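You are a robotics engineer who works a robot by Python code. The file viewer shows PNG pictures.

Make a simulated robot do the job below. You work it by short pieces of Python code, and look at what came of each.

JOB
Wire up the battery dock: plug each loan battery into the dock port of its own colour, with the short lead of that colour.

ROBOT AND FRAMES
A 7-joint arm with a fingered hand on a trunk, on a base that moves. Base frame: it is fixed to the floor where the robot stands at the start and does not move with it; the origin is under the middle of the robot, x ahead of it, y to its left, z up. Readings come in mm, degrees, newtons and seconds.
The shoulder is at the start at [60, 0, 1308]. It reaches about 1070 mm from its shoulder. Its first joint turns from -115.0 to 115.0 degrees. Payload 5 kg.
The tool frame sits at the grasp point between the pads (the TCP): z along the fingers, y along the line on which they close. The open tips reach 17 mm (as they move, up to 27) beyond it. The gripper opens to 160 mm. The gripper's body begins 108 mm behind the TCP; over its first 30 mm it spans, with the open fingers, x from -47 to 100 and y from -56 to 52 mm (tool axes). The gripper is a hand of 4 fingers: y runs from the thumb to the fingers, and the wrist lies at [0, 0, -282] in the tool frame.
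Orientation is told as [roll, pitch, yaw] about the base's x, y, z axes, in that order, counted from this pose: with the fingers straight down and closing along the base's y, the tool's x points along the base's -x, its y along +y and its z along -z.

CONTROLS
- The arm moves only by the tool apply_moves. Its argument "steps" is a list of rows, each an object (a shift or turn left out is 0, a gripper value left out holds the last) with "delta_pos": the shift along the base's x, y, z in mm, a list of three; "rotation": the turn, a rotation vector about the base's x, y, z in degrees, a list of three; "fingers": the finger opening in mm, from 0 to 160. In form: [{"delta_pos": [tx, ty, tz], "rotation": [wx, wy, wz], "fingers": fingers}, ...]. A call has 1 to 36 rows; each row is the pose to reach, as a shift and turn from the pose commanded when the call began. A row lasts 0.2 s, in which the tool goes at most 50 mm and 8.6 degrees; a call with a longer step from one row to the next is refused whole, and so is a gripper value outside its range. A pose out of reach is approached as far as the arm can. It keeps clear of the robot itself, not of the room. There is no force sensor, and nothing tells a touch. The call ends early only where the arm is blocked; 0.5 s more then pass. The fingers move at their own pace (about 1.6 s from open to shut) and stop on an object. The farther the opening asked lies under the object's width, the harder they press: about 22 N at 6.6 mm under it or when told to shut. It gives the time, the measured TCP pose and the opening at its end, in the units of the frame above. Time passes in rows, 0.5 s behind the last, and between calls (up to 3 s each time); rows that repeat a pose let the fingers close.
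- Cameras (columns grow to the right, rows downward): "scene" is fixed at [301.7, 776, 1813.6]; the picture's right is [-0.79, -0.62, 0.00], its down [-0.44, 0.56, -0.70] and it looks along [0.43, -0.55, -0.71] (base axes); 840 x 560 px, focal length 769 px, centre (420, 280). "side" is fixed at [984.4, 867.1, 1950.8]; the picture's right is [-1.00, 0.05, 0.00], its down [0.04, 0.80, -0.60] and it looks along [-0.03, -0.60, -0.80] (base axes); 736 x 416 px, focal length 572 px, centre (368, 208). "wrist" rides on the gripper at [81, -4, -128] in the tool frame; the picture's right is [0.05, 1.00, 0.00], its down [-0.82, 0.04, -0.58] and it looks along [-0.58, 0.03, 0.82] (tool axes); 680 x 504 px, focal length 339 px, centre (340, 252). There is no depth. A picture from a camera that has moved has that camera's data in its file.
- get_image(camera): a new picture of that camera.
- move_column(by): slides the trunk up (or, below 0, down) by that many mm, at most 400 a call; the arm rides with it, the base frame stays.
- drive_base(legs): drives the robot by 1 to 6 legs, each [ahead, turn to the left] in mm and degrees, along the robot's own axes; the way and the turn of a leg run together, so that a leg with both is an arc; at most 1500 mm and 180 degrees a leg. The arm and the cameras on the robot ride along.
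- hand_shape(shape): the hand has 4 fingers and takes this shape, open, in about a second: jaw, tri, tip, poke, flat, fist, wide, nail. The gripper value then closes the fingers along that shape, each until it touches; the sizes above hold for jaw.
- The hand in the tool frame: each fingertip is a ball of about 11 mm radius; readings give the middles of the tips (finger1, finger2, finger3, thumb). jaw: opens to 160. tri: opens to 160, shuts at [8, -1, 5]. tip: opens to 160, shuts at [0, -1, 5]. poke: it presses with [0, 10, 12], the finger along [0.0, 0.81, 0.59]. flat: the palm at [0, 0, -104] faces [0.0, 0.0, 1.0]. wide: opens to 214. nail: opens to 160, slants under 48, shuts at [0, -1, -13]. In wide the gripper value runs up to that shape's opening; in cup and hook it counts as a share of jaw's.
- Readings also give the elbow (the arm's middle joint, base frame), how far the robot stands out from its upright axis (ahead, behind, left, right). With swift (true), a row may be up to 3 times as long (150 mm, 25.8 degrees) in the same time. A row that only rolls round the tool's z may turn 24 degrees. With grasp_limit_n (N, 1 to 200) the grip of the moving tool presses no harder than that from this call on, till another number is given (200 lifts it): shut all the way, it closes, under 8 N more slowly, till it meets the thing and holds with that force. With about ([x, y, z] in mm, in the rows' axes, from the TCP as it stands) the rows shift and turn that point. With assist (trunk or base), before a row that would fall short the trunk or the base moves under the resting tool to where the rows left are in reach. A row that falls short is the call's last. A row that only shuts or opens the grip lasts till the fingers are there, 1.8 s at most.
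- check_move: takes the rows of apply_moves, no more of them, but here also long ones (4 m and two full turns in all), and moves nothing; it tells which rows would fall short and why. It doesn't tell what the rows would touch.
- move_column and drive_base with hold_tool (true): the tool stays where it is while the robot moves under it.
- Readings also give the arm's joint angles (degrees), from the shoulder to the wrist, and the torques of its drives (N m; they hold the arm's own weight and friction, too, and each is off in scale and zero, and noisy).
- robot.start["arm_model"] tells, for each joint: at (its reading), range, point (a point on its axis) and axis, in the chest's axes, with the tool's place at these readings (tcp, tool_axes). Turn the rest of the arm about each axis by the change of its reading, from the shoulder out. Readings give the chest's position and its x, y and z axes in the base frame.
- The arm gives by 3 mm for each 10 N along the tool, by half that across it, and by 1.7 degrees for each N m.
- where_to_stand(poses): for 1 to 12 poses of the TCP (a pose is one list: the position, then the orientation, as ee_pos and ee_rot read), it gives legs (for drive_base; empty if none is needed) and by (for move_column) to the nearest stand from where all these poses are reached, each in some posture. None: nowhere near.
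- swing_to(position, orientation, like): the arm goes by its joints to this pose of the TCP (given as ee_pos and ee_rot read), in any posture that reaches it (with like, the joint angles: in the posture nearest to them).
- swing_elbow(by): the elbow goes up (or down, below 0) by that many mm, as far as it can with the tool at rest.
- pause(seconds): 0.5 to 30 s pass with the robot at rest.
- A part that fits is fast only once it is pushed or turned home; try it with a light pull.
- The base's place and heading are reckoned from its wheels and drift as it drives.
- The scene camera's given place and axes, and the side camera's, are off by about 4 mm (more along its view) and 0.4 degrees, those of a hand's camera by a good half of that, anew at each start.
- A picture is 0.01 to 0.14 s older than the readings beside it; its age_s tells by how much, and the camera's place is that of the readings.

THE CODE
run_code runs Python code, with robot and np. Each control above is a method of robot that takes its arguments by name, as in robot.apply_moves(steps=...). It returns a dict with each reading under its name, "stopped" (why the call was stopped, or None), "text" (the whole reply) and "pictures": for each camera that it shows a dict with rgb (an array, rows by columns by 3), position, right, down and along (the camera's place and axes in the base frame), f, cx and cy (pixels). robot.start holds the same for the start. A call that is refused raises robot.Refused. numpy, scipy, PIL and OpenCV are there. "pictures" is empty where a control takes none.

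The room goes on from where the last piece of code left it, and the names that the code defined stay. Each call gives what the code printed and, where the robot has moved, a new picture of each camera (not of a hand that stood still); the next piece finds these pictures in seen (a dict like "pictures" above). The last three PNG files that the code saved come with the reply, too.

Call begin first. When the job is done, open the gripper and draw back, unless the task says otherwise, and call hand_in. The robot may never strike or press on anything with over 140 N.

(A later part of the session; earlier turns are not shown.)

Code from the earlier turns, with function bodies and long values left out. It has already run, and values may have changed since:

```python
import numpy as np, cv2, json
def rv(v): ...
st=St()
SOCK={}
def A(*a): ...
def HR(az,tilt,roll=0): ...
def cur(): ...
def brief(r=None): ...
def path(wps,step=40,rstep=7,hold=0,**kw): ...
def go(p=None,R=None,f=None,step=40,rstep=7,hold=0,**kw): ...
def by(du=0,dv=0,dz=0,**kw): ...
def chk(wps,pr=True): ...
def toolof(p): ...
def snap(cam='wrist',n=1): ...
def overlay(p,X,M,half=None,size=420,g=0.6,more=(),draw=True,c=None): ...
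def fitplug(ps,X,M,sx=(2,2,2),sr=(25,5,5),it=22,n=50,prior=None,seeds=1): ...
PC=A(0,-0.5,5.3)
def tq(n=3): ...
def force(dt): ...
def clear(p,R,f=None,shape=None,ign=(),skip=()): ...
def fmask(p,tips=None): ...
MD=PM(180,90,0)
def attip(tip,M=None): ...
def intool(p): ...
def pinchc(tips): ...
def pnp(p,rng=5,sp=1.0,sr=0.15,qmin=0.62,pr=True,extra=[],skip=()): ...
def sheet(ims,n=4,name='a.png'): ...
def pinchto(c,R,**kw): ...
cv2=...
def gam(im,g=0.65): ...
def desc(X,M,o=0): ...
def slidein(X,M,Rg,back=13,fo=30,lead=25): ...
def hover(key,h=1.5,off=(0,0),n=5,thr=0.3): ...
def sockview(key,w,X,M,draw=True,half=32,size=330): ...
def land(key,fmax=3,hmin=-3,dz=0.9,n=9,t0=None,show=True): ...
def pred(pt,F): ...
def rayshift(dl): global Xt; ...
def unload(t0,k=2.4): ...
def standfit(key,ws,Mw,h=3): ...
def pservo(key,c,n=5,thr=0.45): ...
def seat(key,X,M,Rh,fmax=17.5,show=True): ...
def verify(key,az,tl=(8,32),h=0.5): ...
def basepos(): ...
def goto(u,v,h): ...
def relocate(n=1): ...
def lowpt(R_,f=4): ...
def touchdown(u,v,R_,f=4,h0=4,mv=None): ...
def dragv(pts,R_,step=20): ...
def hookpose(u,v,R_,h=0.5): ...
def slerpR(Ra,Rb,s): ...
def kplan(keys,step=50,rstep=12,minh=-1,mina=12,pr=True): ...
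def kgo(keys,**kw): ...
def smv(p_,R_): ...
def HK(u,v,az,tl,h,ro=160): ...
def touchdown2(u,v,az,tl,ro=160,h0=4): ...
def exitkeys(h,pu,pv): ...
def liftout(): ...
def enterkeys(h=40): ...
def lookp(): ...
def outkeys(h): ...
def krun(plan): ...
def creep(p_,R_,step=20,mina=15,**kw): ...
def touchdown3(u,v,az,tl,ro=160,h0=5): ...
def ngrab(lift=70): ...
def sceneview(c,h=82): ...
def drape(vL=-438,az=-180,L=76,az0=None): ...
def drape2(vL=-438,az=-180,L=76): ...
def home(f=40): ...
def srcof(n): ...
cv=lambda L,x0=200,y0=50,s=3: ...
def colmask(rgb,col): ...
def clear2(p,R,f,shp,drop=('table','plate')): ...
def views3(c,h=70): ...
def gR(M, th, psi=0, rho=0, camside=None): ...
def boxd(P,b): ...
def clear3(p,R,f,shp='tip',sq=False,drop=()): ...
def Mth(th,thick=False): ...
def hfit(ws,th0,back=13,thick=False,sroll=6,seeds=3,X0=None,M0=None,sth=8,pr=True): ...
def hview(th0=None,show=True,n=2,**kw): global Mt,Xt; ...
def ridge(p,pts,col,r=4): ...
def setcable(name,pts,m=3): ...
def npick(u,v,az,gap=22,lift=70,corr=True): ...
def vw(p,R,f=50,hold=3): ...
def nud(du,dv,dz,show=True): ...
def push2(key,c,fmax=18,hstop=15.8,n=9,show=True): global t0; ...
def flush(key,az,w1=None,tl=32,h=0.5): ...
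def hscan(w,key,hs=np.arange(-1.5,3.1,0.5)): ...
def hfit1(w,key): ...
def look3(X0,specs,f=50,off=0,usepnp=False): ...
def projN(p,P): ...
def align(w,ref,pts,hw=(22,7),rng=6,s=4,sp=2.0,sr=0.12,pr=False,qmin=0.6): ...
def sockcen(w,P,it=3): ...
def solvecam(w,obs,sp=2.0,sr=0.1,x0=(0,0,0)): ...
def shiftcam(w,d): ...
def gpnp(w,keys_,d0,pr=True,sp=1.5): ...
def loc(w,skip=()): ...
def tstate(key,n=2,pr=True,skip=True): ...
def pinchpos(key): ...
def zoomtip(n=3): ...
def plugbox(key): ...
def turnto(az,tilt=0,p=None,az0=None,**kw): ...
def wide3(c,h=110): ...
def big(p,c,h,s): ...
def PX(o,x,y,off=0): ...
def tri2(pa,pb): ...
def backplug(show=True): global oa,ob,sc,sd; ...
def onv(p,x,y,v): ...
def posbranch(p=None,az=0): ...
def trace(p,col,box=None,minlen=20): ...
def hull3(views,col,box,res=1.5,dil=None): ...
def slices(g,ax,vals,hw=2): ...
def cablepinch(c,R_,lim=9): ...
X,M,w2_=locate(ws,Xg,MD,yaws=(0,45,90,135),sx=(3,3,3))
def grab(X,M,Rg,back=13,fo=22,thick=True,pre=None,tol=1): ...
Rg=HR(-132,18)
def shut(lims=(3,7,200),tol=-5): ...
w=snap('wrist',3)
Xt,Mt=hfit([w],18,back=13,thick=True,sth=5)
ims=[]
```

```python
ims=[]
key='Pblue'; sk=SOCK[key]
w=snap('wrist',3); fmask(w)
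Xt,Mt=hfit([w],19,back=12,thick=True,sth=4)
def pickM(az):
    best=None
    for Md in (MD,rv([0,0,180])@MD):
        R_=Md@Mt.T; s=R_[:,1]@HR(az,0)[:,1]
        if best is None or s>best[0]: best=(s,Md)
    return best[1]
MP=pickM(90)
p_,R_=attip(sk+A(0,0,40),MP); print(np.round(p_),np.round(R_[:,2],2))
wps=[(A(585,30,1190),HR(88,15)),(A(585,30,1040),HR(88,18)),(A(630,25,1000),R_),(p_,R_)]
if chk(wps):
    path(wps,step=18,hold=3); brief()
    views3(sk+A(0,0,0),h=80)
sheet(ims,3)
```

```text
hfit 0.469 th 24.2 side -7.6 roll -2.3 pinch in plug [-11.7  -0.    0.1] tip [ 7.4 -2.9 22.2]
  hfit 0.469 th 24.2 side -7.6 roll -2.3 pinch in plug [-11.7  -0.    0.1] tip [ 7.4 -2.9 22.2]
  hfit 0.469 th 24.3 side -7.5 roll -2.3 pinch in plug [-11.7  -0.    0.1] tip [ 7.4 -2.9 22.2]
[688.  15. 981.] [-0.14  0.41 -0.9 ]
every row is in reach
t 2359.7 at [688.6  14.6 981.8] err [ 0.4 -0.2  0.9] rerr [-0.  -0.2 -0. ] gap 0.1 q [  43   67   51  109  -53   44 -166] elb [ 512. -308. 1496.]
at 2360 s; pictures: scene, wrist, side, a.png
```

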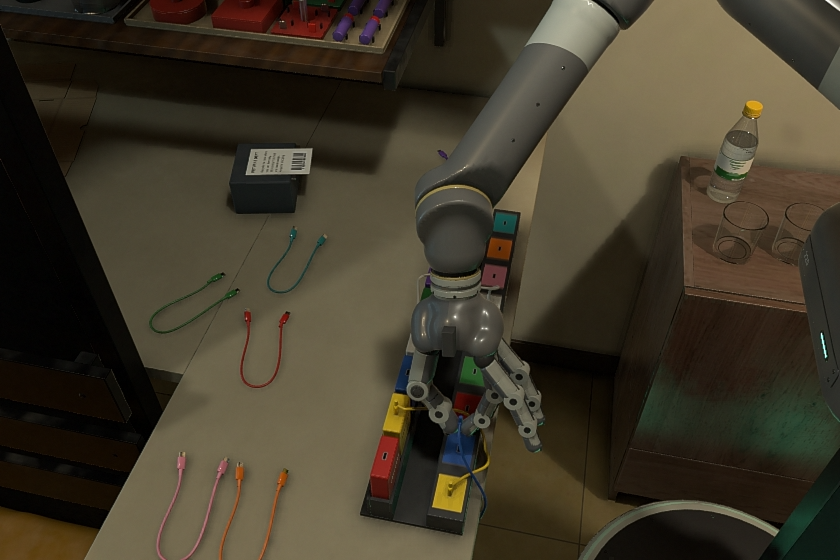

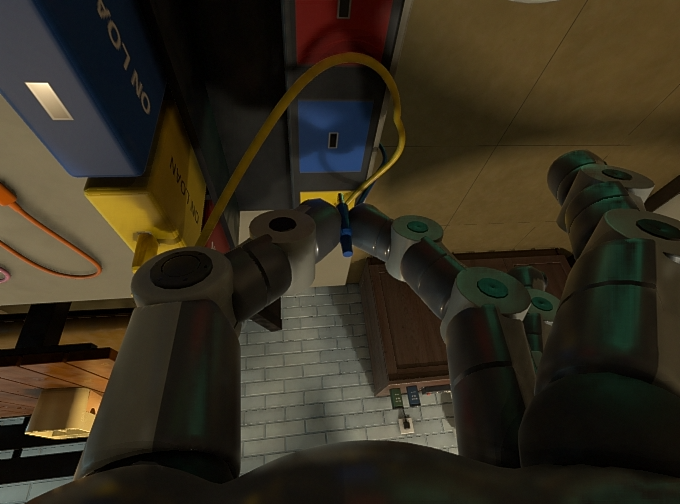

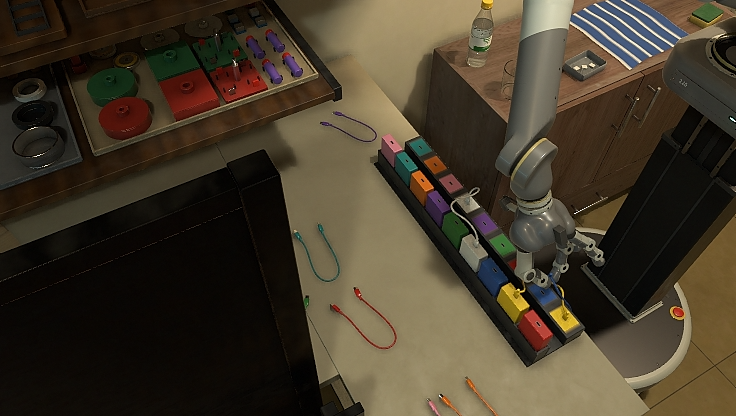

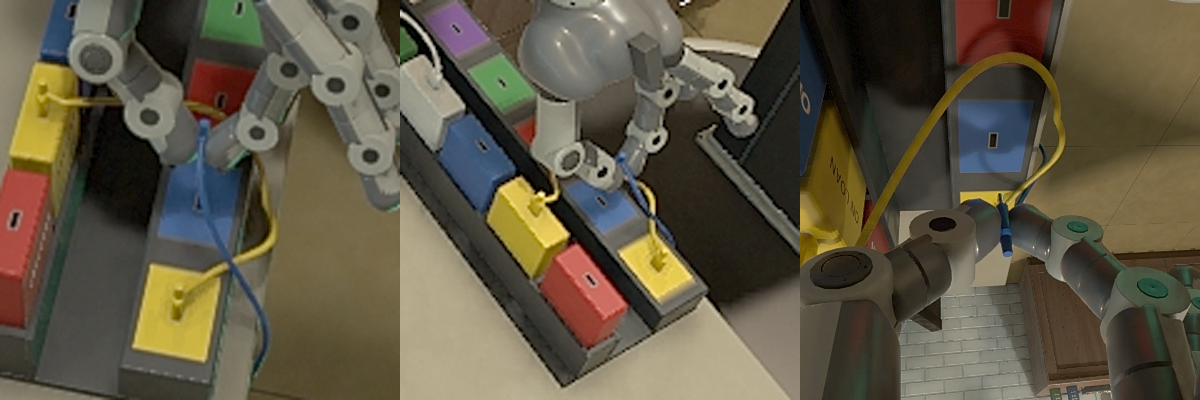

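```python
ims=[]
def thof(M): return np.degrees(np.arctan2(M[0,0],M[2,0]))
def hfit2(ws,th0,sth=2.0,back=12,thick=True,seeds=2,X0=None,M0=None):
    qs=[intool(w) for w in ws]; pc=np.mean([pinchc(w['tips']) for w in ws],0); pc=A(pc[0],pc[1],0.5*pc[2]+2.4)
    M0=Mth(th0,thick) if M0 is None else M0; X0=pc+M0[:,0]*back if X0 is None else X0
    def prior(X,M):
        d=pc-X; d=d-M[:,0]*(d@M[:,0]); d[1]=0
        rl=np.degrees(np.arcsin(np.clip(M[1,1] if thick else M[1,2],-1,1)))
        return 0.004*(d@d)+0.004*(rl/6)**2+0.004*((thof(M)-th0)/sth)**2
    fits=sorted(fitplug(qs,X0,M0,sx=(.7,.7,.7),sr=(4,3,3),prior=prior,seeds=seeds),key=lambda r:-r[0])
    s,Xa,Ma=fits[0]
    print('  hfit %.3f th %.1f side %.1f roll %.1f'%(s,thof(Ma),np.degrees(np.arcsin(Ma[1,0])),np.degrees(np.arcsin(Ma[1,1] if thick else Ma[1,2]))),'pinch in plug',np.round(Ma.T@(pc-Xa),1),'tip',np.round(Xa+7.3*Ma[:,0],1))
    return Xa,Ma
w=snap('wrist',3); fmask(w)
Xt,Mt=hfit2([w],19.5,sth=1.0,X0=Xt,M0=Mt)
MP=pickM(90)
go(*attip(sk+A(0,0,8),MP),step=12,hold=2,tol=0)
w,Xa,Ma,tip=hover(key,h=1.5,off=(0,-0.5))
ims+=[sockview(key,w,Xa,Ma,True,size=400,half=28),sockview(key,w,Xa,Ma,False,size=400,half=28)]
w,Xa,Ma,tip,F,t0=land(key,fmax=3,hmin=-1.5,n=5,show=False)
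ims+=[sockview(key,w,Xa,Ma,False,size=400,half=28)]
sheet(ims,3)
```

```text
hfit 0.492 th 19.7 side -7.1 roll -1.4 pinch in plug [-11.6   0.2  -0.2] tip [ 6.2 -3.  22.6]
  tip [-0.07 -0.83  8.24]  lean [-0.1 -0.1] yaw 0.0 pinch h 26.8 n 1
  tip [-0.55  0.06  1.86]  lean [ 0.  -0.1] yaw -0.0 pinch h 20.4 n 1
  tip [-0.15 -0.74  1.85]  lean [-0. -0.] yaw -0.0 pinch h 20.4 n 1
F [-0.4  0.   3.1]  tip [-0.07 -0.49  0.76]  lean [-0.1 -0. ] yaw 0.0 pinch h 19.3 n 1
at 2367 s; pictures: scene, wrist, side, a.png
```

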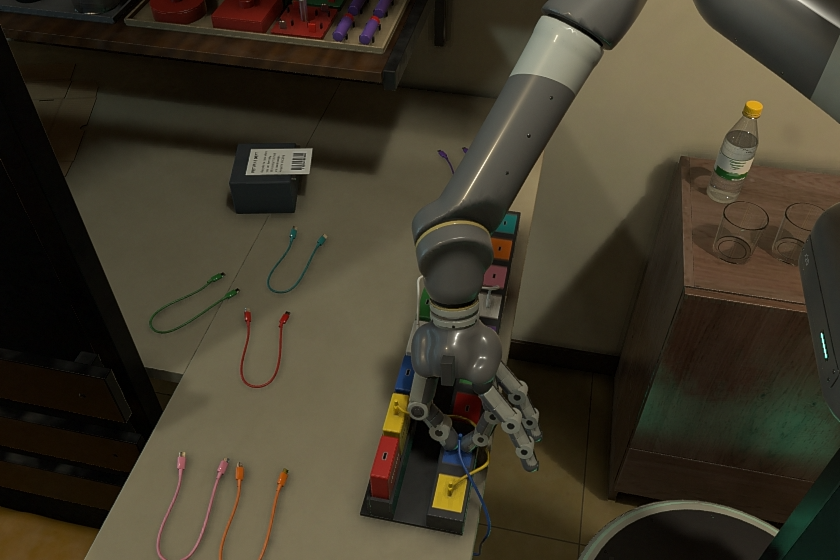

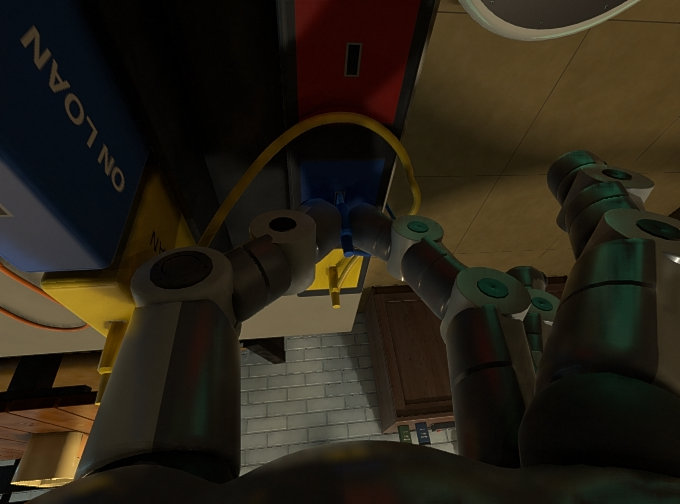

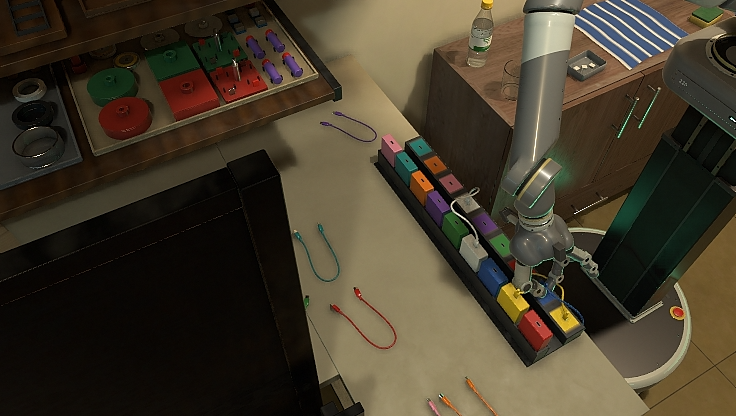

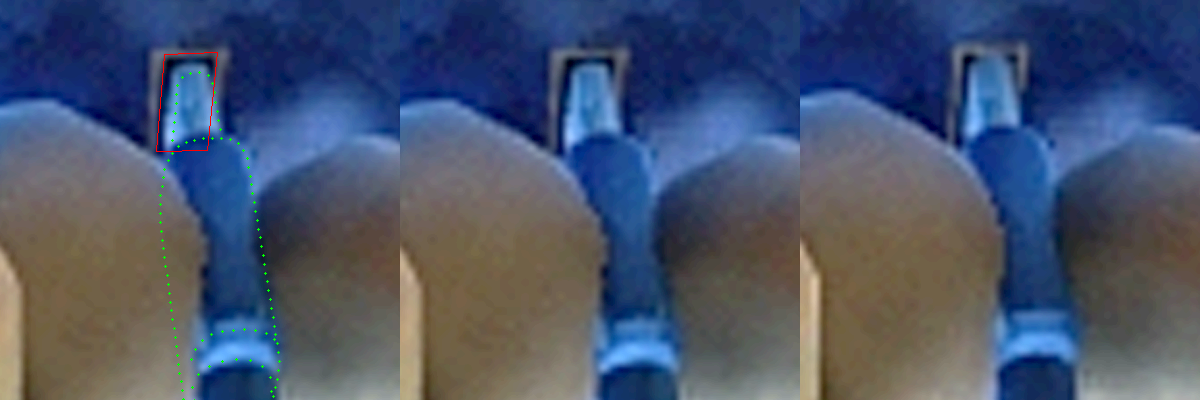

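```python
ims=[]
for cmd in [(0,0.5,-0.5),(0,0,-1.0),(0,0,-1.1),(0,0,-1.1)]:
    F,tip=nud(*cmd)
    if F[2]>11: break
sheet(ims,4)
```

```text
cmd 0 0.5 -0.5 F [-0.4 -0.1  2.5]  tip [0.12 0.1  0.6 ]  lean [-0.1  0.1] yaw 0.1 pinch h 19.1 n 1
cmd 0 0 -1.0 F [-0.4  0.   4.8]  tip [0.22 0.07 0.52]  lean [-0.2  0.1] yaw 0.1 pinch h 19.0 n 1
cmd 0 0 -1.1 F [-1.9 -0.5  7.7]  tip [0.54 0.19 0.2 ]  lean [-0.1  0.1] yaw 0.1 pinch h 18.7 n 1
cmd 0 0 -1.1 F [-1.1 -0.3 10.3]  tip [0.66 0.18 0.09]  lean [-0.3  0.1] yaw 0.1 pinch h 18.6 n 1
at 2374 s; pictures: scene, wrist, side, a.png
```

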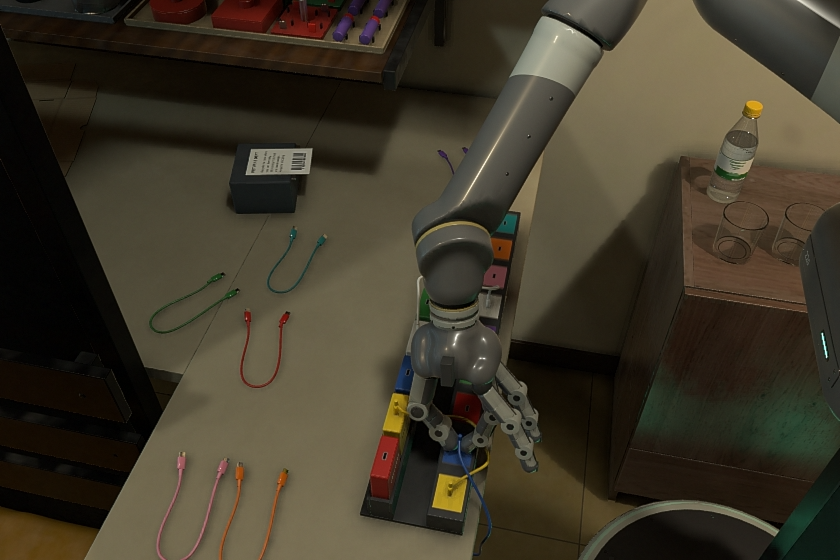

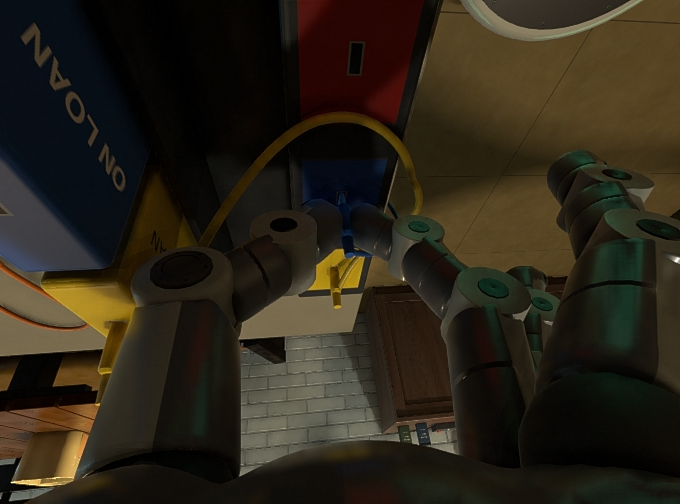

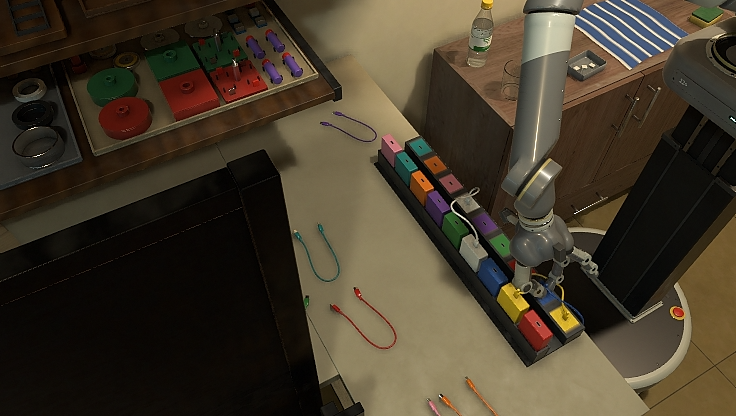

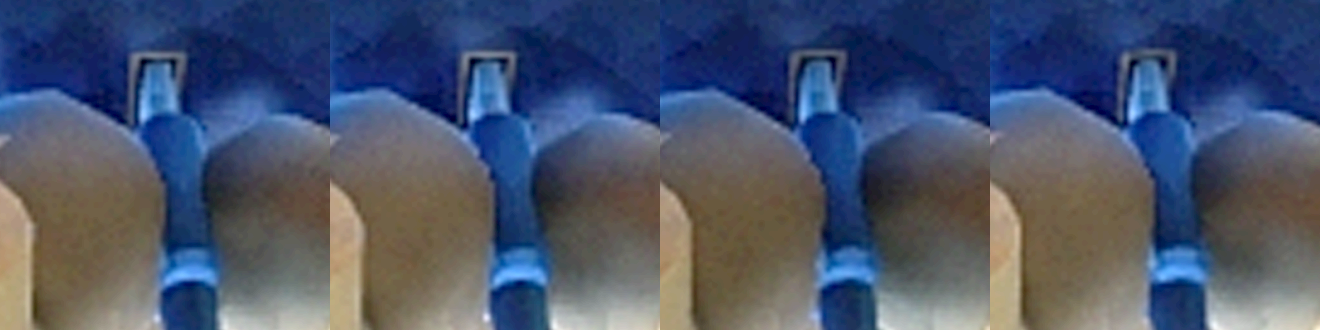

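```python
ims=[]
by(0,0,7,tol=-10,hold=1)
w,Xa,Ma,tip=hover(key,h=1.8,off=(0,0.9),thr=0.25)
ims+=[sockview(key,w,Xa,Ma,False)]
w,Xa,Ma,tip,F,t0=land(key,fmax=2.5,hmin=-1.5,n=4,show=False)
ims+=[sockview(key,w,Xa,Ma,False)]
for cmd in [(0,0,-1.0),(0,0,-1.1)]:
    F,tip=nud(*cmd)
sheet(ims,4)
```

```text
tip [ 0.92 -0.12  4.06]  lean [-0.  -0.1] yaw 0.1 pinch h 22.6 n 1
  tip [0.31 0.71 1.58]  lean [0. 0.] yaw -0.0 pinch h 20.1 n 1
  tip [0.29 1.05 1.6 ]  lean [0. 0.] yaw -0.0 pinch h 20.1 n 1
  tip [0.06 1.28 1.67]  lean [0. 0.] yaw -0.0 pinch h 20.2 n 1
  tip [-0.53  1.03  1.93]  lean [ 0. -0.] yaw -0.1 pinch h 20.4 n 1
F [-0.1  0.2  0.7]  tip [0.06 1.   0.7 ]  lean [-0.1 -0.1] yaw 0.0 pinch h 19.2 n 1
F [-0.2  0.3  2.1]  tip [0.12 1.03 0.51]  lean [-0.1 -0.1] yaw 0.1 pinch h 19.0 n 1
F [-0.4  0.1  2.8]  tip [0.12 1.03 0.51]  lean [-0.1 -0.1] yaw 0.1 pinch h 19.0 n 1
cmd 0 0 -1.0 F [-0.7 -0.   5.4]  tip [0.21 1.05 0.42]  lean [-0.2 -0.1] yaw 0.1 pinch h 18.9 n 1
cmd 0 0 -1.1 F [-0.8  0.1  7.9]  tip [0.33 1.12 0.24]  lean [-0.2 -0.1] yaw 0.1 pinch h 18.8 n 1
at 2389 s; pictures: scene, wrist, side, a.png
```

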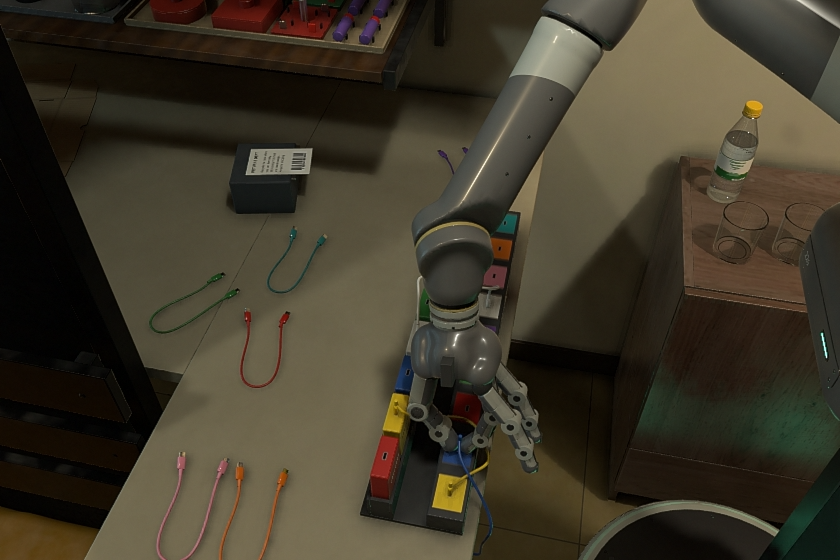

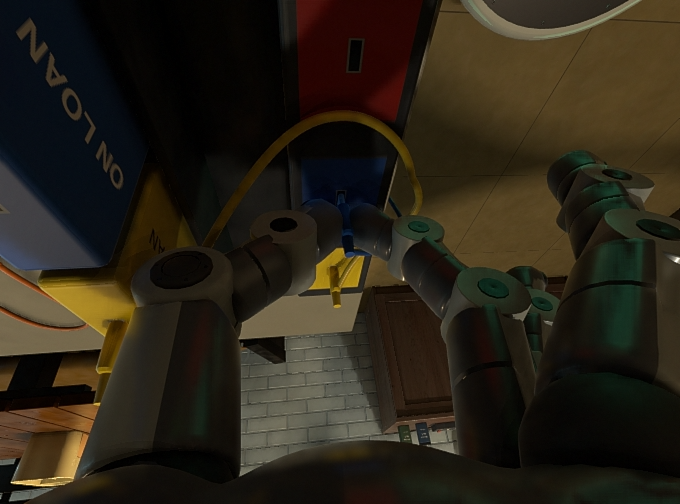

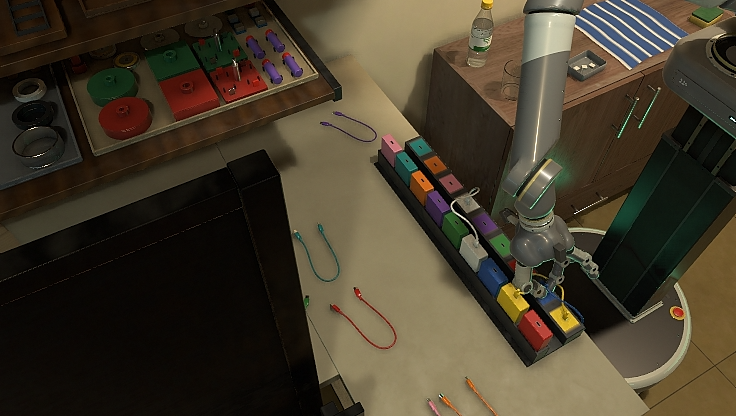

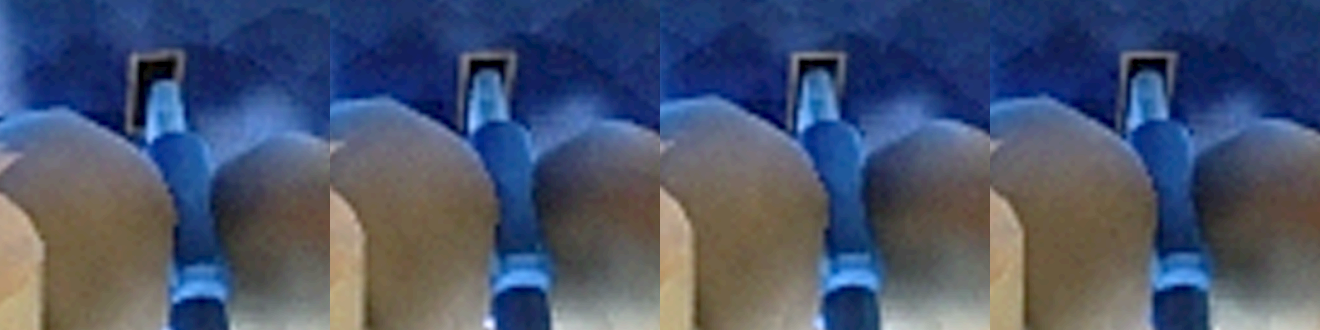

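```python
ims=[]
w=pnp(snap('wrist',4),skip=(key,)); tp,tR=toolof(w)
print(clear3(tp,tR,0,sq=True), clear3(tp,tR,0,sq=True,drop=('bar',)), clear3(tp,tR,0,sq=True,drop=('bar','bats')))
print(force(tq(3)-t0), st.r['fingertips'])
ims.append(gam(cv2.resize(np.asarray(w['rgb'])[160:280,280:430],(750,600),interpolation=cv2.INTER_CUBIC),0.5))
sc=snap('scene',4); a,oa=big(sc,sk+A(0,0,15),30,10); ims.append(cv2.resize(a,(750,600)) if False else np.pad(a,((0,0),(0,150),(0,0))))
sheet(ims,2)
```

```text
pnp [ 1.3  -0.27 -0.29 -0.02 -0.04 -0.02] n 1 good 1 med 0.01
(-0.4, 'th', 'bats') (-0.4, 'th', 'bats') (8.0, 'th', 'plugByellow')
[-0.84  0.12  7.92] [[29.9, 94.5, 4.2], [0.1, 9.9, 6.8], [-29.7, 94.6, 5.3], [-0.1, -12.5, 4.7]]
at 2390 s; pictures: scene, wrist, side, a.png
```

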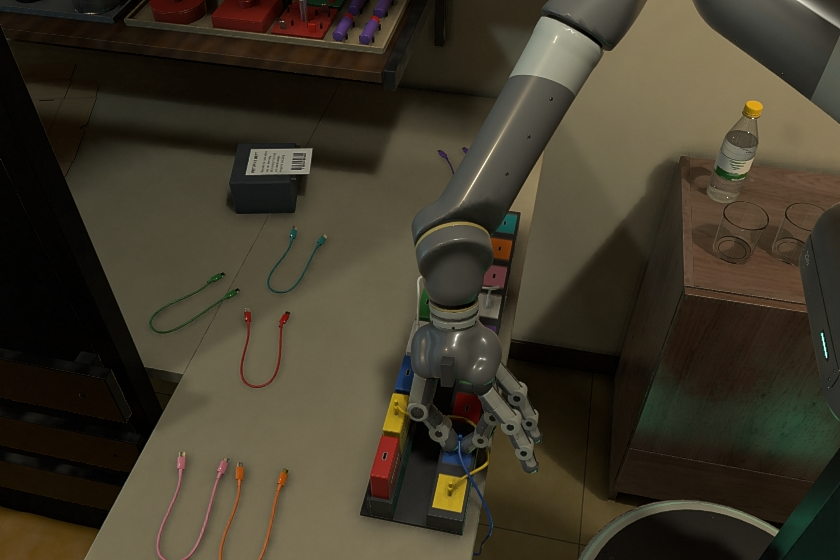

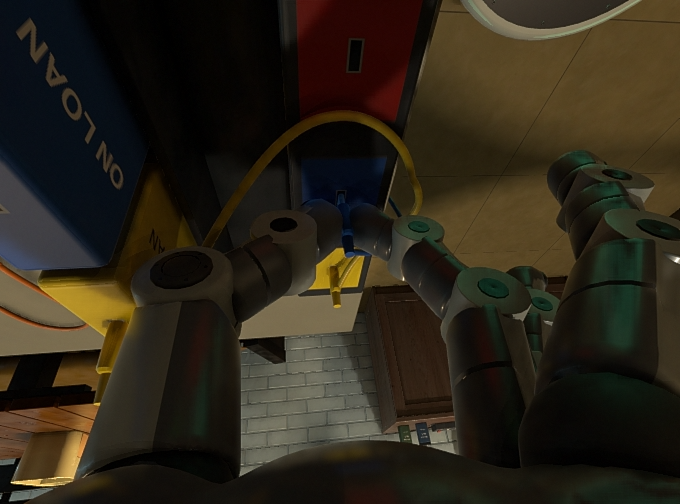

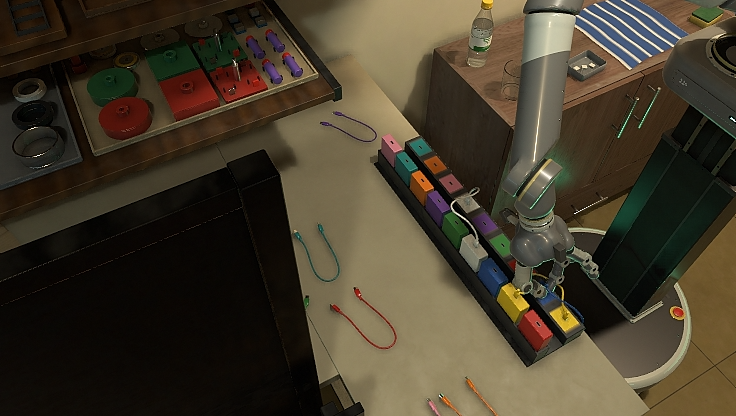

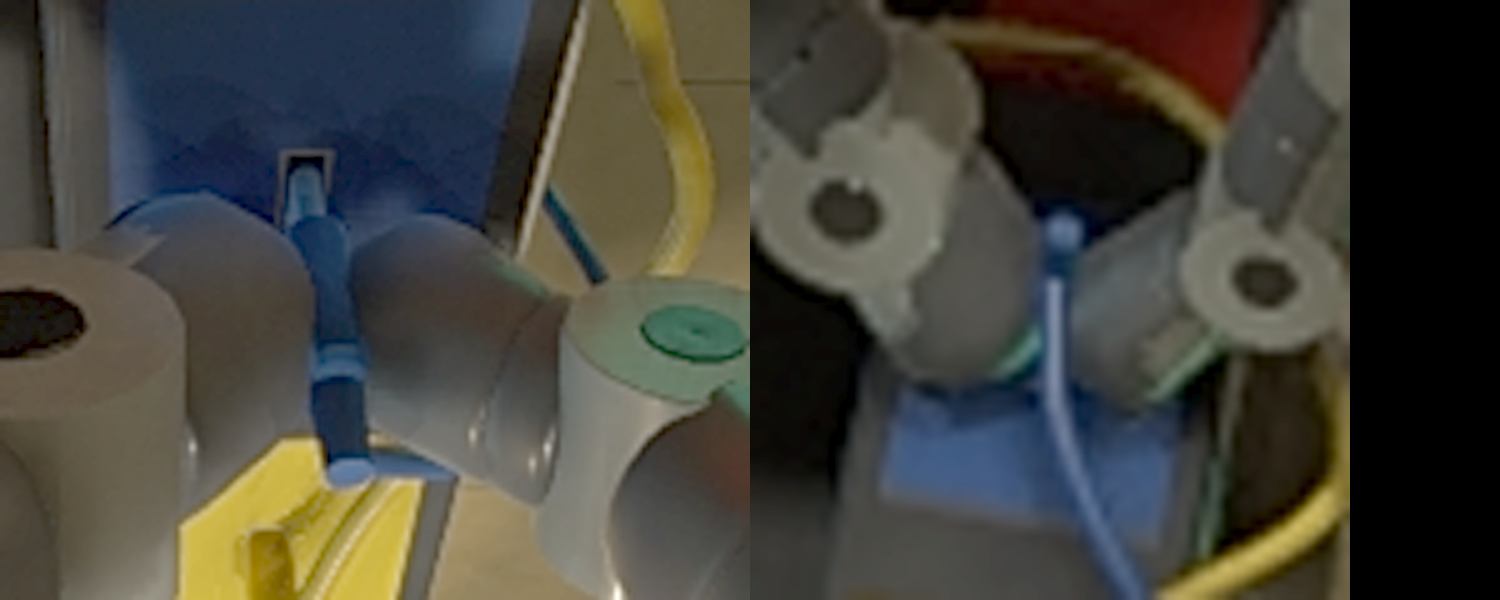

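```python
ims=[]
by(0,0,8,tol=-10,hold=1)
ML=rv([0,-4.5,0])@MP; print(desc(sk,ML))
print(clear3(*attip(sk+A(0,0,-4),ML),0,sq=True,drop=('bar',)))
go(*attip(sk+A(-1,1,5),ML),tol=-10,hold=1)
w,Xa,Ma,tip=hover(key,h=1.8,off=(-0.1,0.6),thr=0.25)
ims+=[sockview(key,w,Xa,Ma,False)]
w,Xa,Ma,tip,F,t0=land(key,fmax=2.5,hmin=-1.5,n=4,show=False)
ims+=[sockview(key,w,Xa,Ma,False)]
for cmd in [(0,0,-1.0),(0,0,-1.1)]:
    F,tip=nud(*cmd)
sheet(ims,4)
```

```text
X [688.   17.1 917.4] lean [-4.5  0. ] yaw 0.0
(4.4, 'th', 'bats')
  tip [-0.8   0.65  7.02]  lean [-4.6 -0.1] yaw 0.0 pinch h 25.5 n 1
  tip [-0.13  0.82  1.94]  lean [-4.6 -0.1] yaw 0.1 pinch h 20.4 n 1
F [-0.3 -0.1  2.4]  tip [0.13 0.37 1.41]  lean [-4.6 -0.1] yaw 0.1 pinch h 19.8 n 1
F [ 0.6 -0.3  4.7]  tip [-0.07  0.3   0.49]  lean [-4.6 -0.2] yaw -0.0 pinch h 18.9 n 1
cmd 0 0 -1.0 F [ 0.5 -0.2  7.9]  tip [0.02 0.51 0.22]  lean [-4.7 -0.2] yaw -0.0 pinch h 18.7 n 1
cmd 0 0 -1.1 F [-0.4 -2.1 10. ]  tip [0.27 0.64 0.07]  lean [-4.7 -0.1] yaw -0.0 pinch h 18.5 n 1
at 2401 s; pictures: scene, wrist, side, a.png
```

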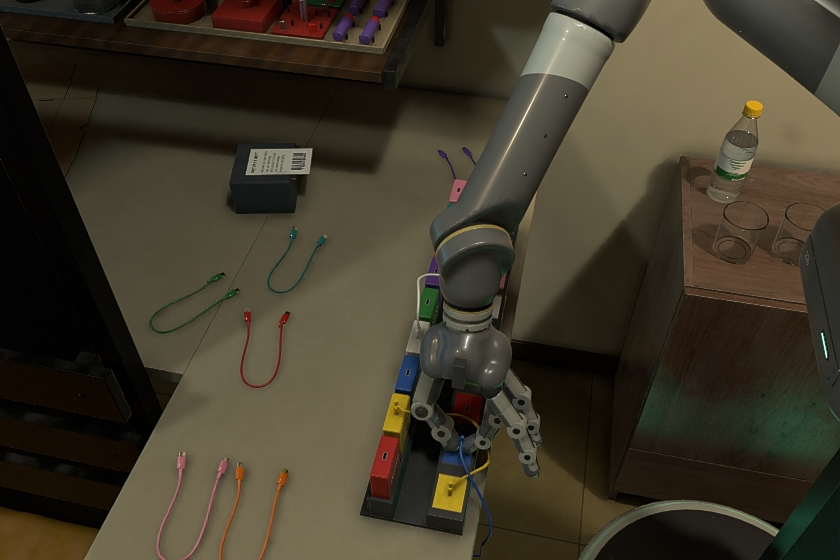

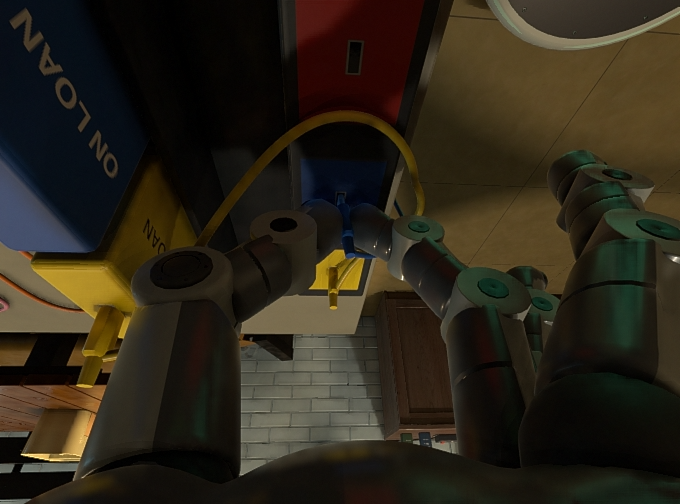

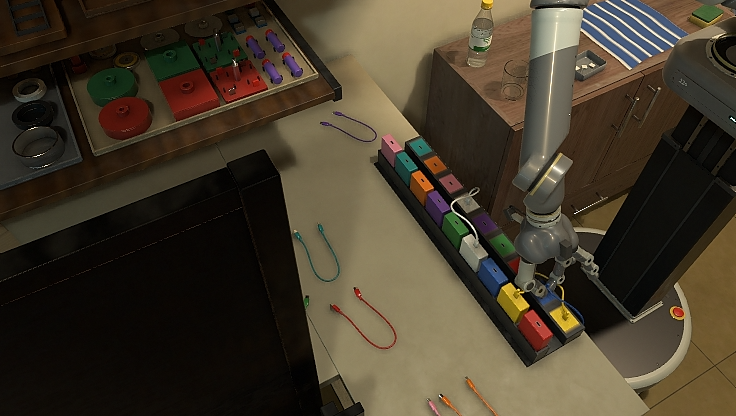

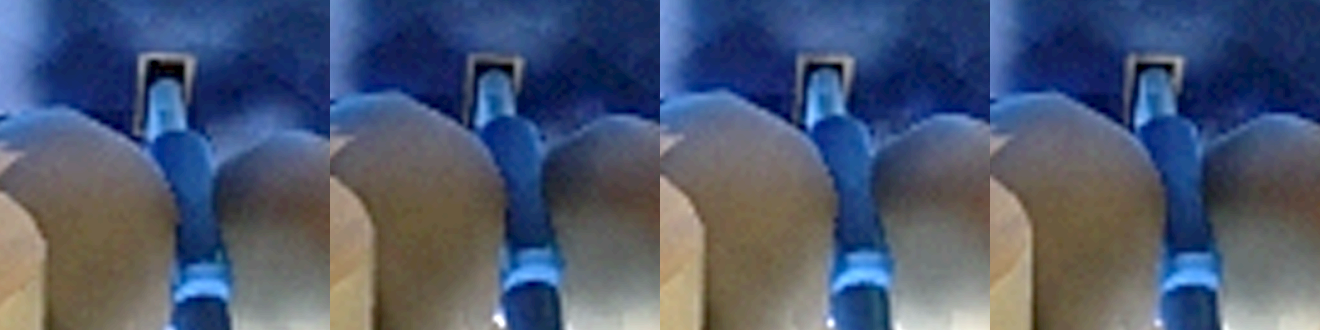

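```python
ims=[]
def turntip(dyaw,dz=0,rot=None):
    p_,R_=cur(); w_=p_+R_@(Xt+7.3*Mt[:,0]); Rr=rv([0,0,dyaw]) if rot is None else rv(rot)
    go(w_+Rr@(p_-w_)+A(0,0,dz),Rr@R_,tol=-10,hold=2,rstep=2)
    F=force(tq(3)-t0); print('yaw',dyaw,'F',np.round(F,1),end=''); w,X,M,tip=tstate(key); ims.append(sockview(key,w,X,M,False)); return F,tip
by(0,0,1.5,tol=-10)
for dy in (-4,-4,12,4):
    F,tip=turntip(dy)
    if tip[2]<-0.7: break
sheet(ims,4)
```

```text
yaw -4 F [-0.4 -0.7  7.1]  tip [-0.16  0.59 -0.28]  lean [-4.7  0.1] yaw -3.7 pinch h 18.2 n 1
yaw -4 F [ 1.1 -1.1  6.4]  tip [-0.35  0.94 -0.24]  lean [-4.6  0.5] yaw -7.9 pinch h 18.2 n 1
yaw 12 F [ 0.1 -0.9  5.5]  tip [-0.08  0.77 -0.33]  lean [-4.7 -0.3] yaw 3.8 pinch h 18.1 n 1
yaw 4 F [-1.1 -2.   4.2]  tip [ 0.18  1.04 -0.78]  lean [-4.9 -0.5] yaw 7.9 pinch h 17.6 n 1
at 2412 s; pictures: scene, wrist, side, a.png
```

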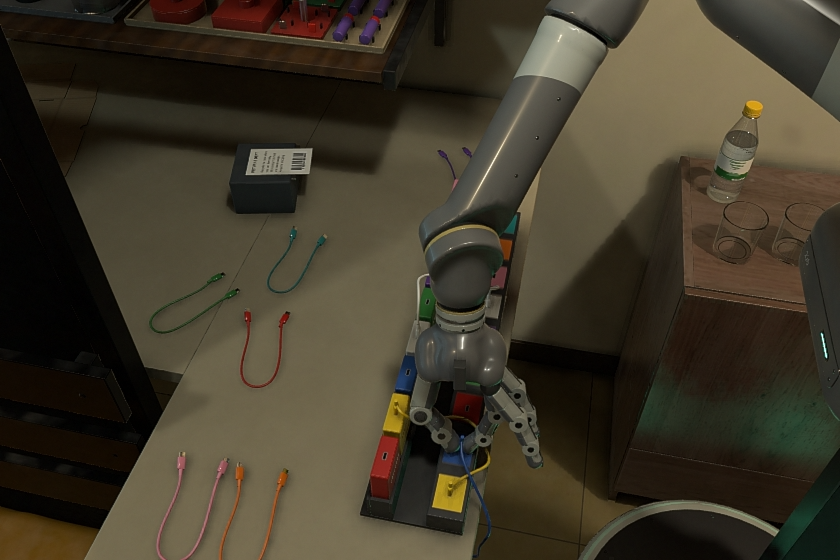

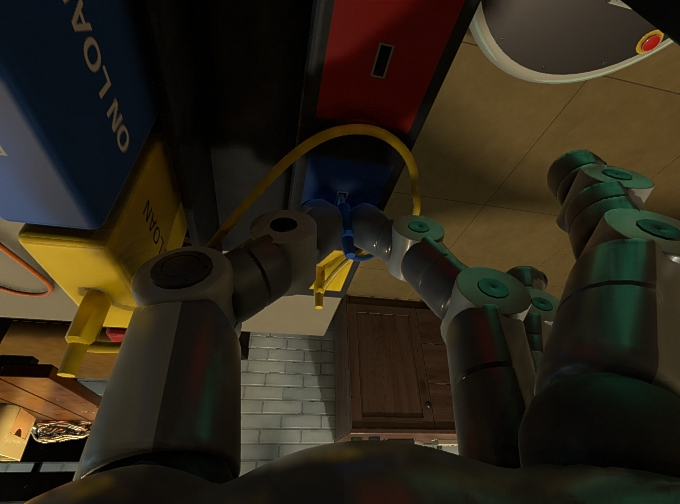

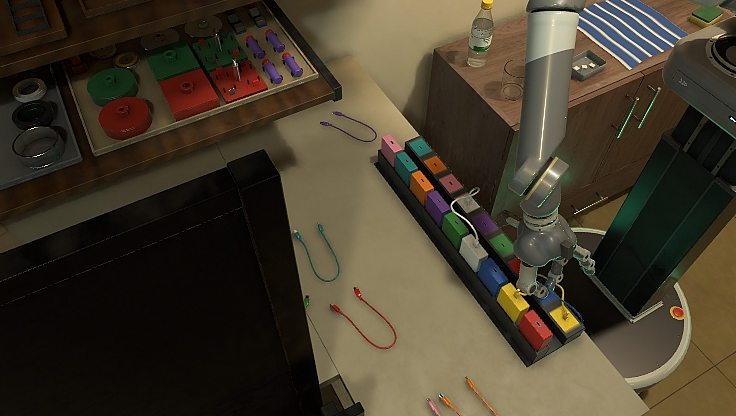

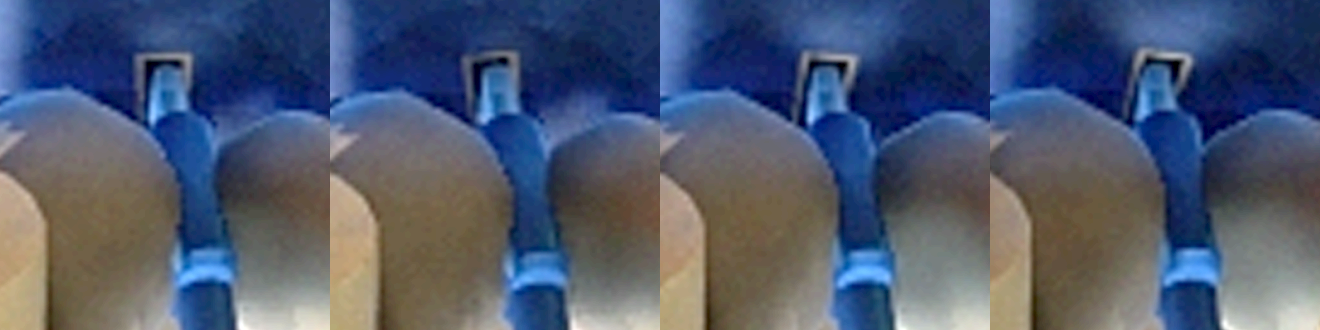

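```python
ims=[]
for cmd in [(0,-0.4,-0.8),(0,0,-1.1),(0,0,-1.1),(0,0,-1.1)]:
    F,tip=nud(*cmd)
    if F[2]>12: break
sheet(ims,4)
```

```text
cmd 0 -0.4 -0.8 F [-1.  -0.6  6.8]  tip [ 0.19  0.98 -0.86]  lean [-5.  -0.6] yaw 8.0 pinch h 17.6 n 1
cmd 0 0 -1.1 F [-0.8 -0.2  8.8]  tip [ 0.31  0.99 -0.92]  lean [-5.  -0.6] yaw 8.0 pinch h 17.5 n 1
cmd 0 0 -1.1 F [-0.6 -0.5 11.6]  tip [ 0.69  1.09 -1.08]  lean [-4.9 -0.6] yaw 7.8 pinch h 17.3 n 1
cmd 0 0 -1.1 F [-0.8 -0.3 13.6]  tip [ 0.89  1.14 -1.18]  lean [-4.9 -0.6] yaw 7.8 pinch h 17.2 n 1
at 2419 s; pictures: scene, wrist, side, a.png
```

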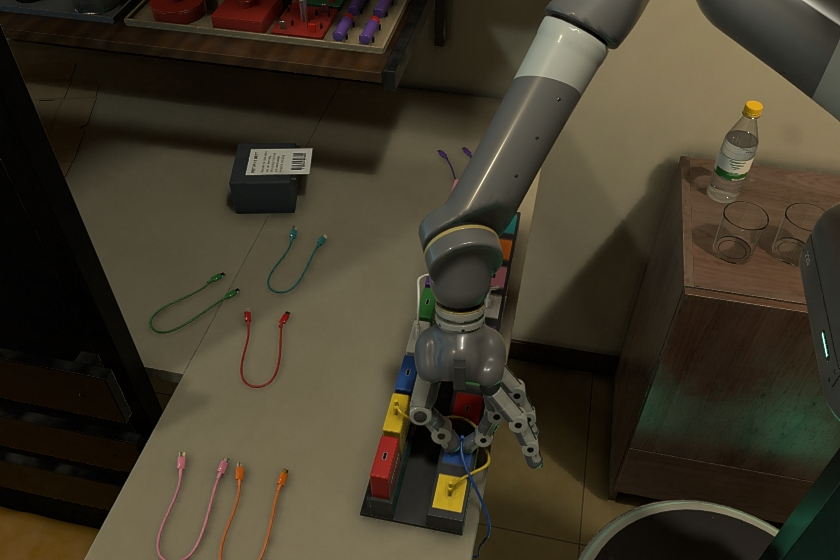

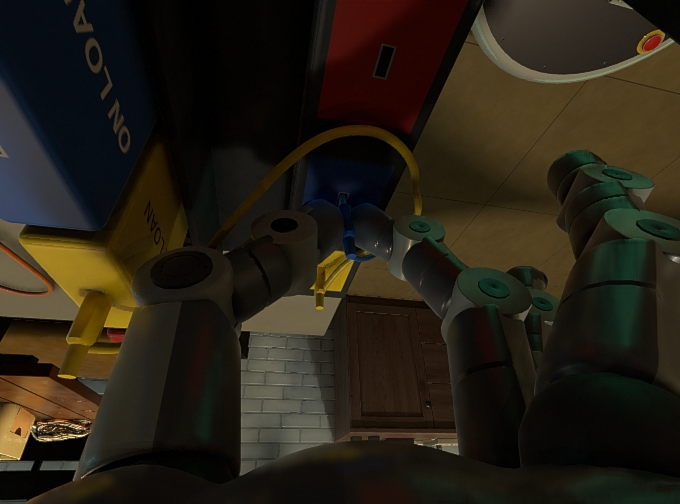

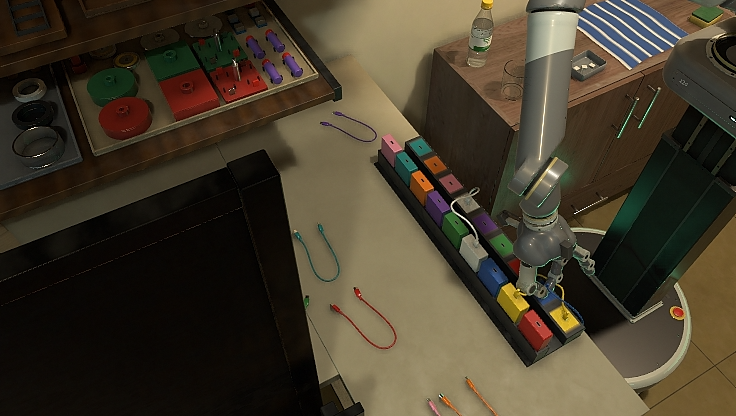

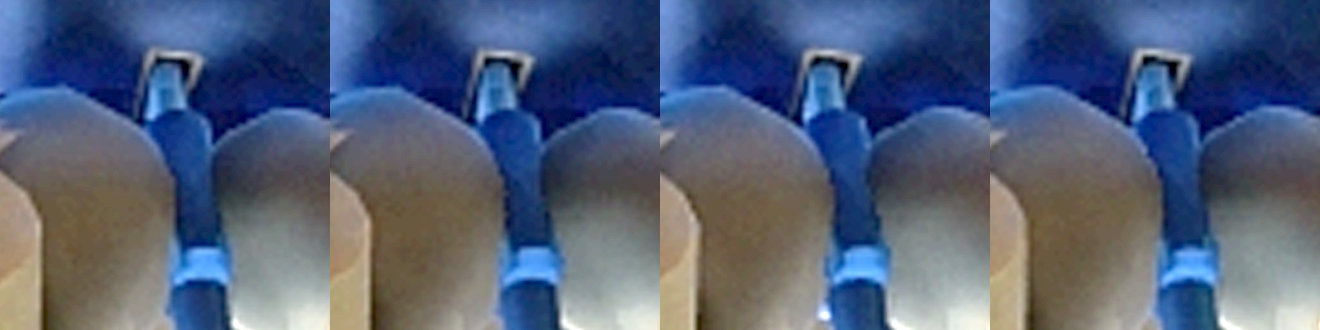

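```python
ims=[]
by(0,0,9,tol=-10,hold=1)
ML=rv([0,-2,0])@MP
go(*attip(sk+A(-1,1,5),ML),tol=-10,hold=2)
w=snap('wrist',4); fmask(w)
Xt2,Mt2=hfit2([w],20,sth=3,X0=Xt,M0=Mt)
ims.append(overlay(intool(w),Xt2,Mt2,size=330,half=35,c=(341,215)))
def probe(key,off,fp=5.0,h=1.8,show=True):
    global t0
    import io,contextlib
    with contextlib.redirect_stdout(io.StringIO()):
        w,Xa,Ma,tip0=hover(key,h=h,off=off,thr=0.25,n=4)
    t0=tq(3); by(0,0,-h,tol=-10,hold=1)
    for i in range(6):
        F=force(tq(3)-t0)
        if F[2]>fp-0.8: break
        by(0,0,-min(1.5,(fp-F[2])/2.4),tol=-10,hold=1)
    w,Xa,Ma,tip=tstate(key,pr=False); print('probe',off,'F',np.round(F,1),'tip',np.round(tip,2))
    if show: ims.append(sockview(key,w,Xa,Ma,False))
    return F,tip
for off in [(0.6,0.6),(-0.7,0.6),(0,1.6)]:
    F,tip=probe(key,off)
    if tip[2]<-0.8: break
    by(0,0,5,tol=-10,hold=1)
sheet(ims,4)
```

```text
hfit 0.428 th 23.2 side -8.6 roll 0.4 pinch in plug [-11.   -0.   -0.2] tip [ 7.3 -2.7 21.7]
probe (0.6, 0.6) F [-0.8  0.   5.3] tip [ 0.57  0.75 -0.49]
probe (-0.7, 0.6) F [0.2 0.1 5.5] tip [0.01 0.86 0.41]
probe (0, 1.6) F [-0.4 -0.3  5.1] tip [0.38 1.65 0.97]
at 2450 s; pictures: scene, wrist, side, a.png
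```

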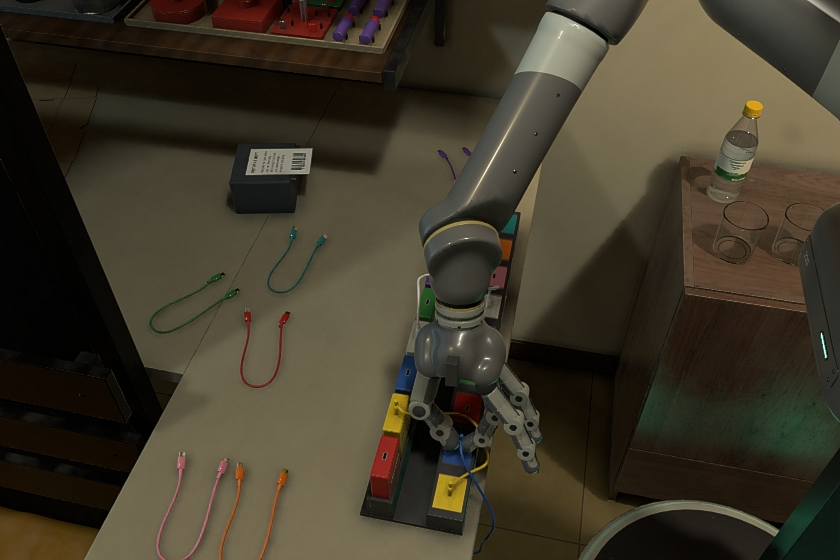

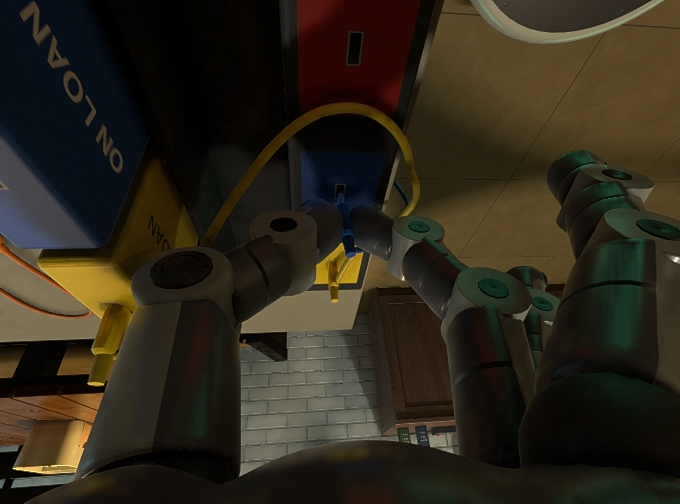

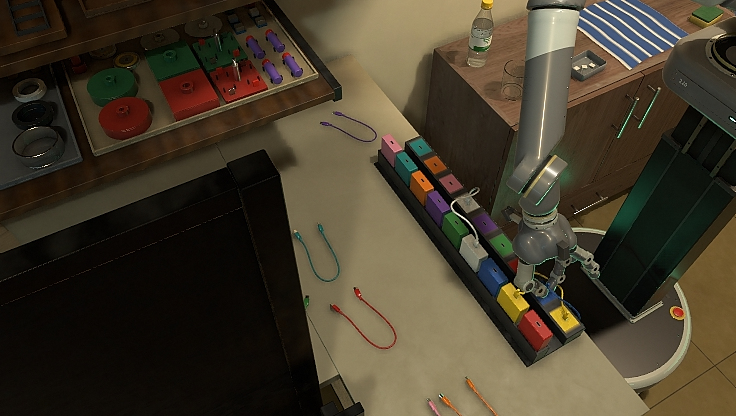

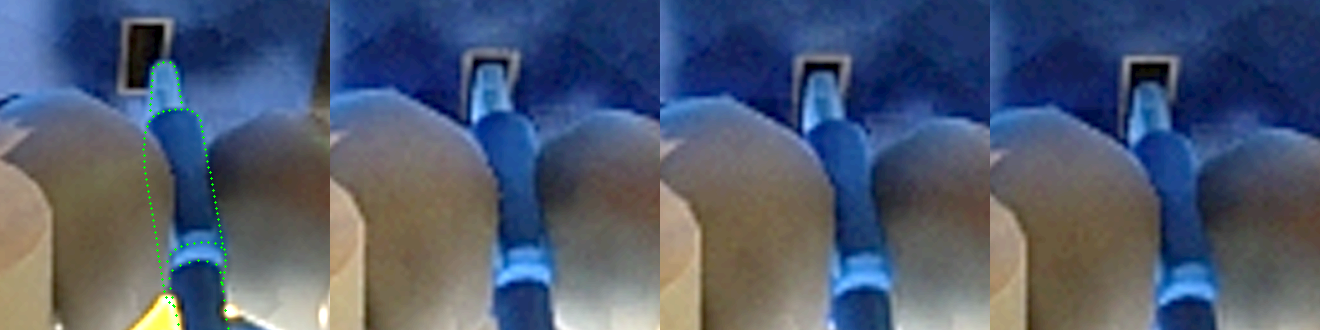

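```python
ims=[]
for off in [(1.1,0.4),(0.7,-0.1),(1.3,-0.1)]:
    F,tip=probe(key,off)
    if tip[2]<-1.0: break
    by(0,0,5,tol=-10,hold=1)
sheet(ims,4)
```

```text
probe (1.1, 0.4) F [-1.2  0.5  4.6] tip [ 0.92 -0.15  0.42]
probe (0.7, -0.1) F [-0.   0.1  4.4] tip [ 0.76 -0.25  0.71]
probe (1.3, -0.1) F [-1.4 -0.4  4.3] tip [1.27 0.23 0.45]
at 2477 s; pictures: scene, wrist, side, a.png
```

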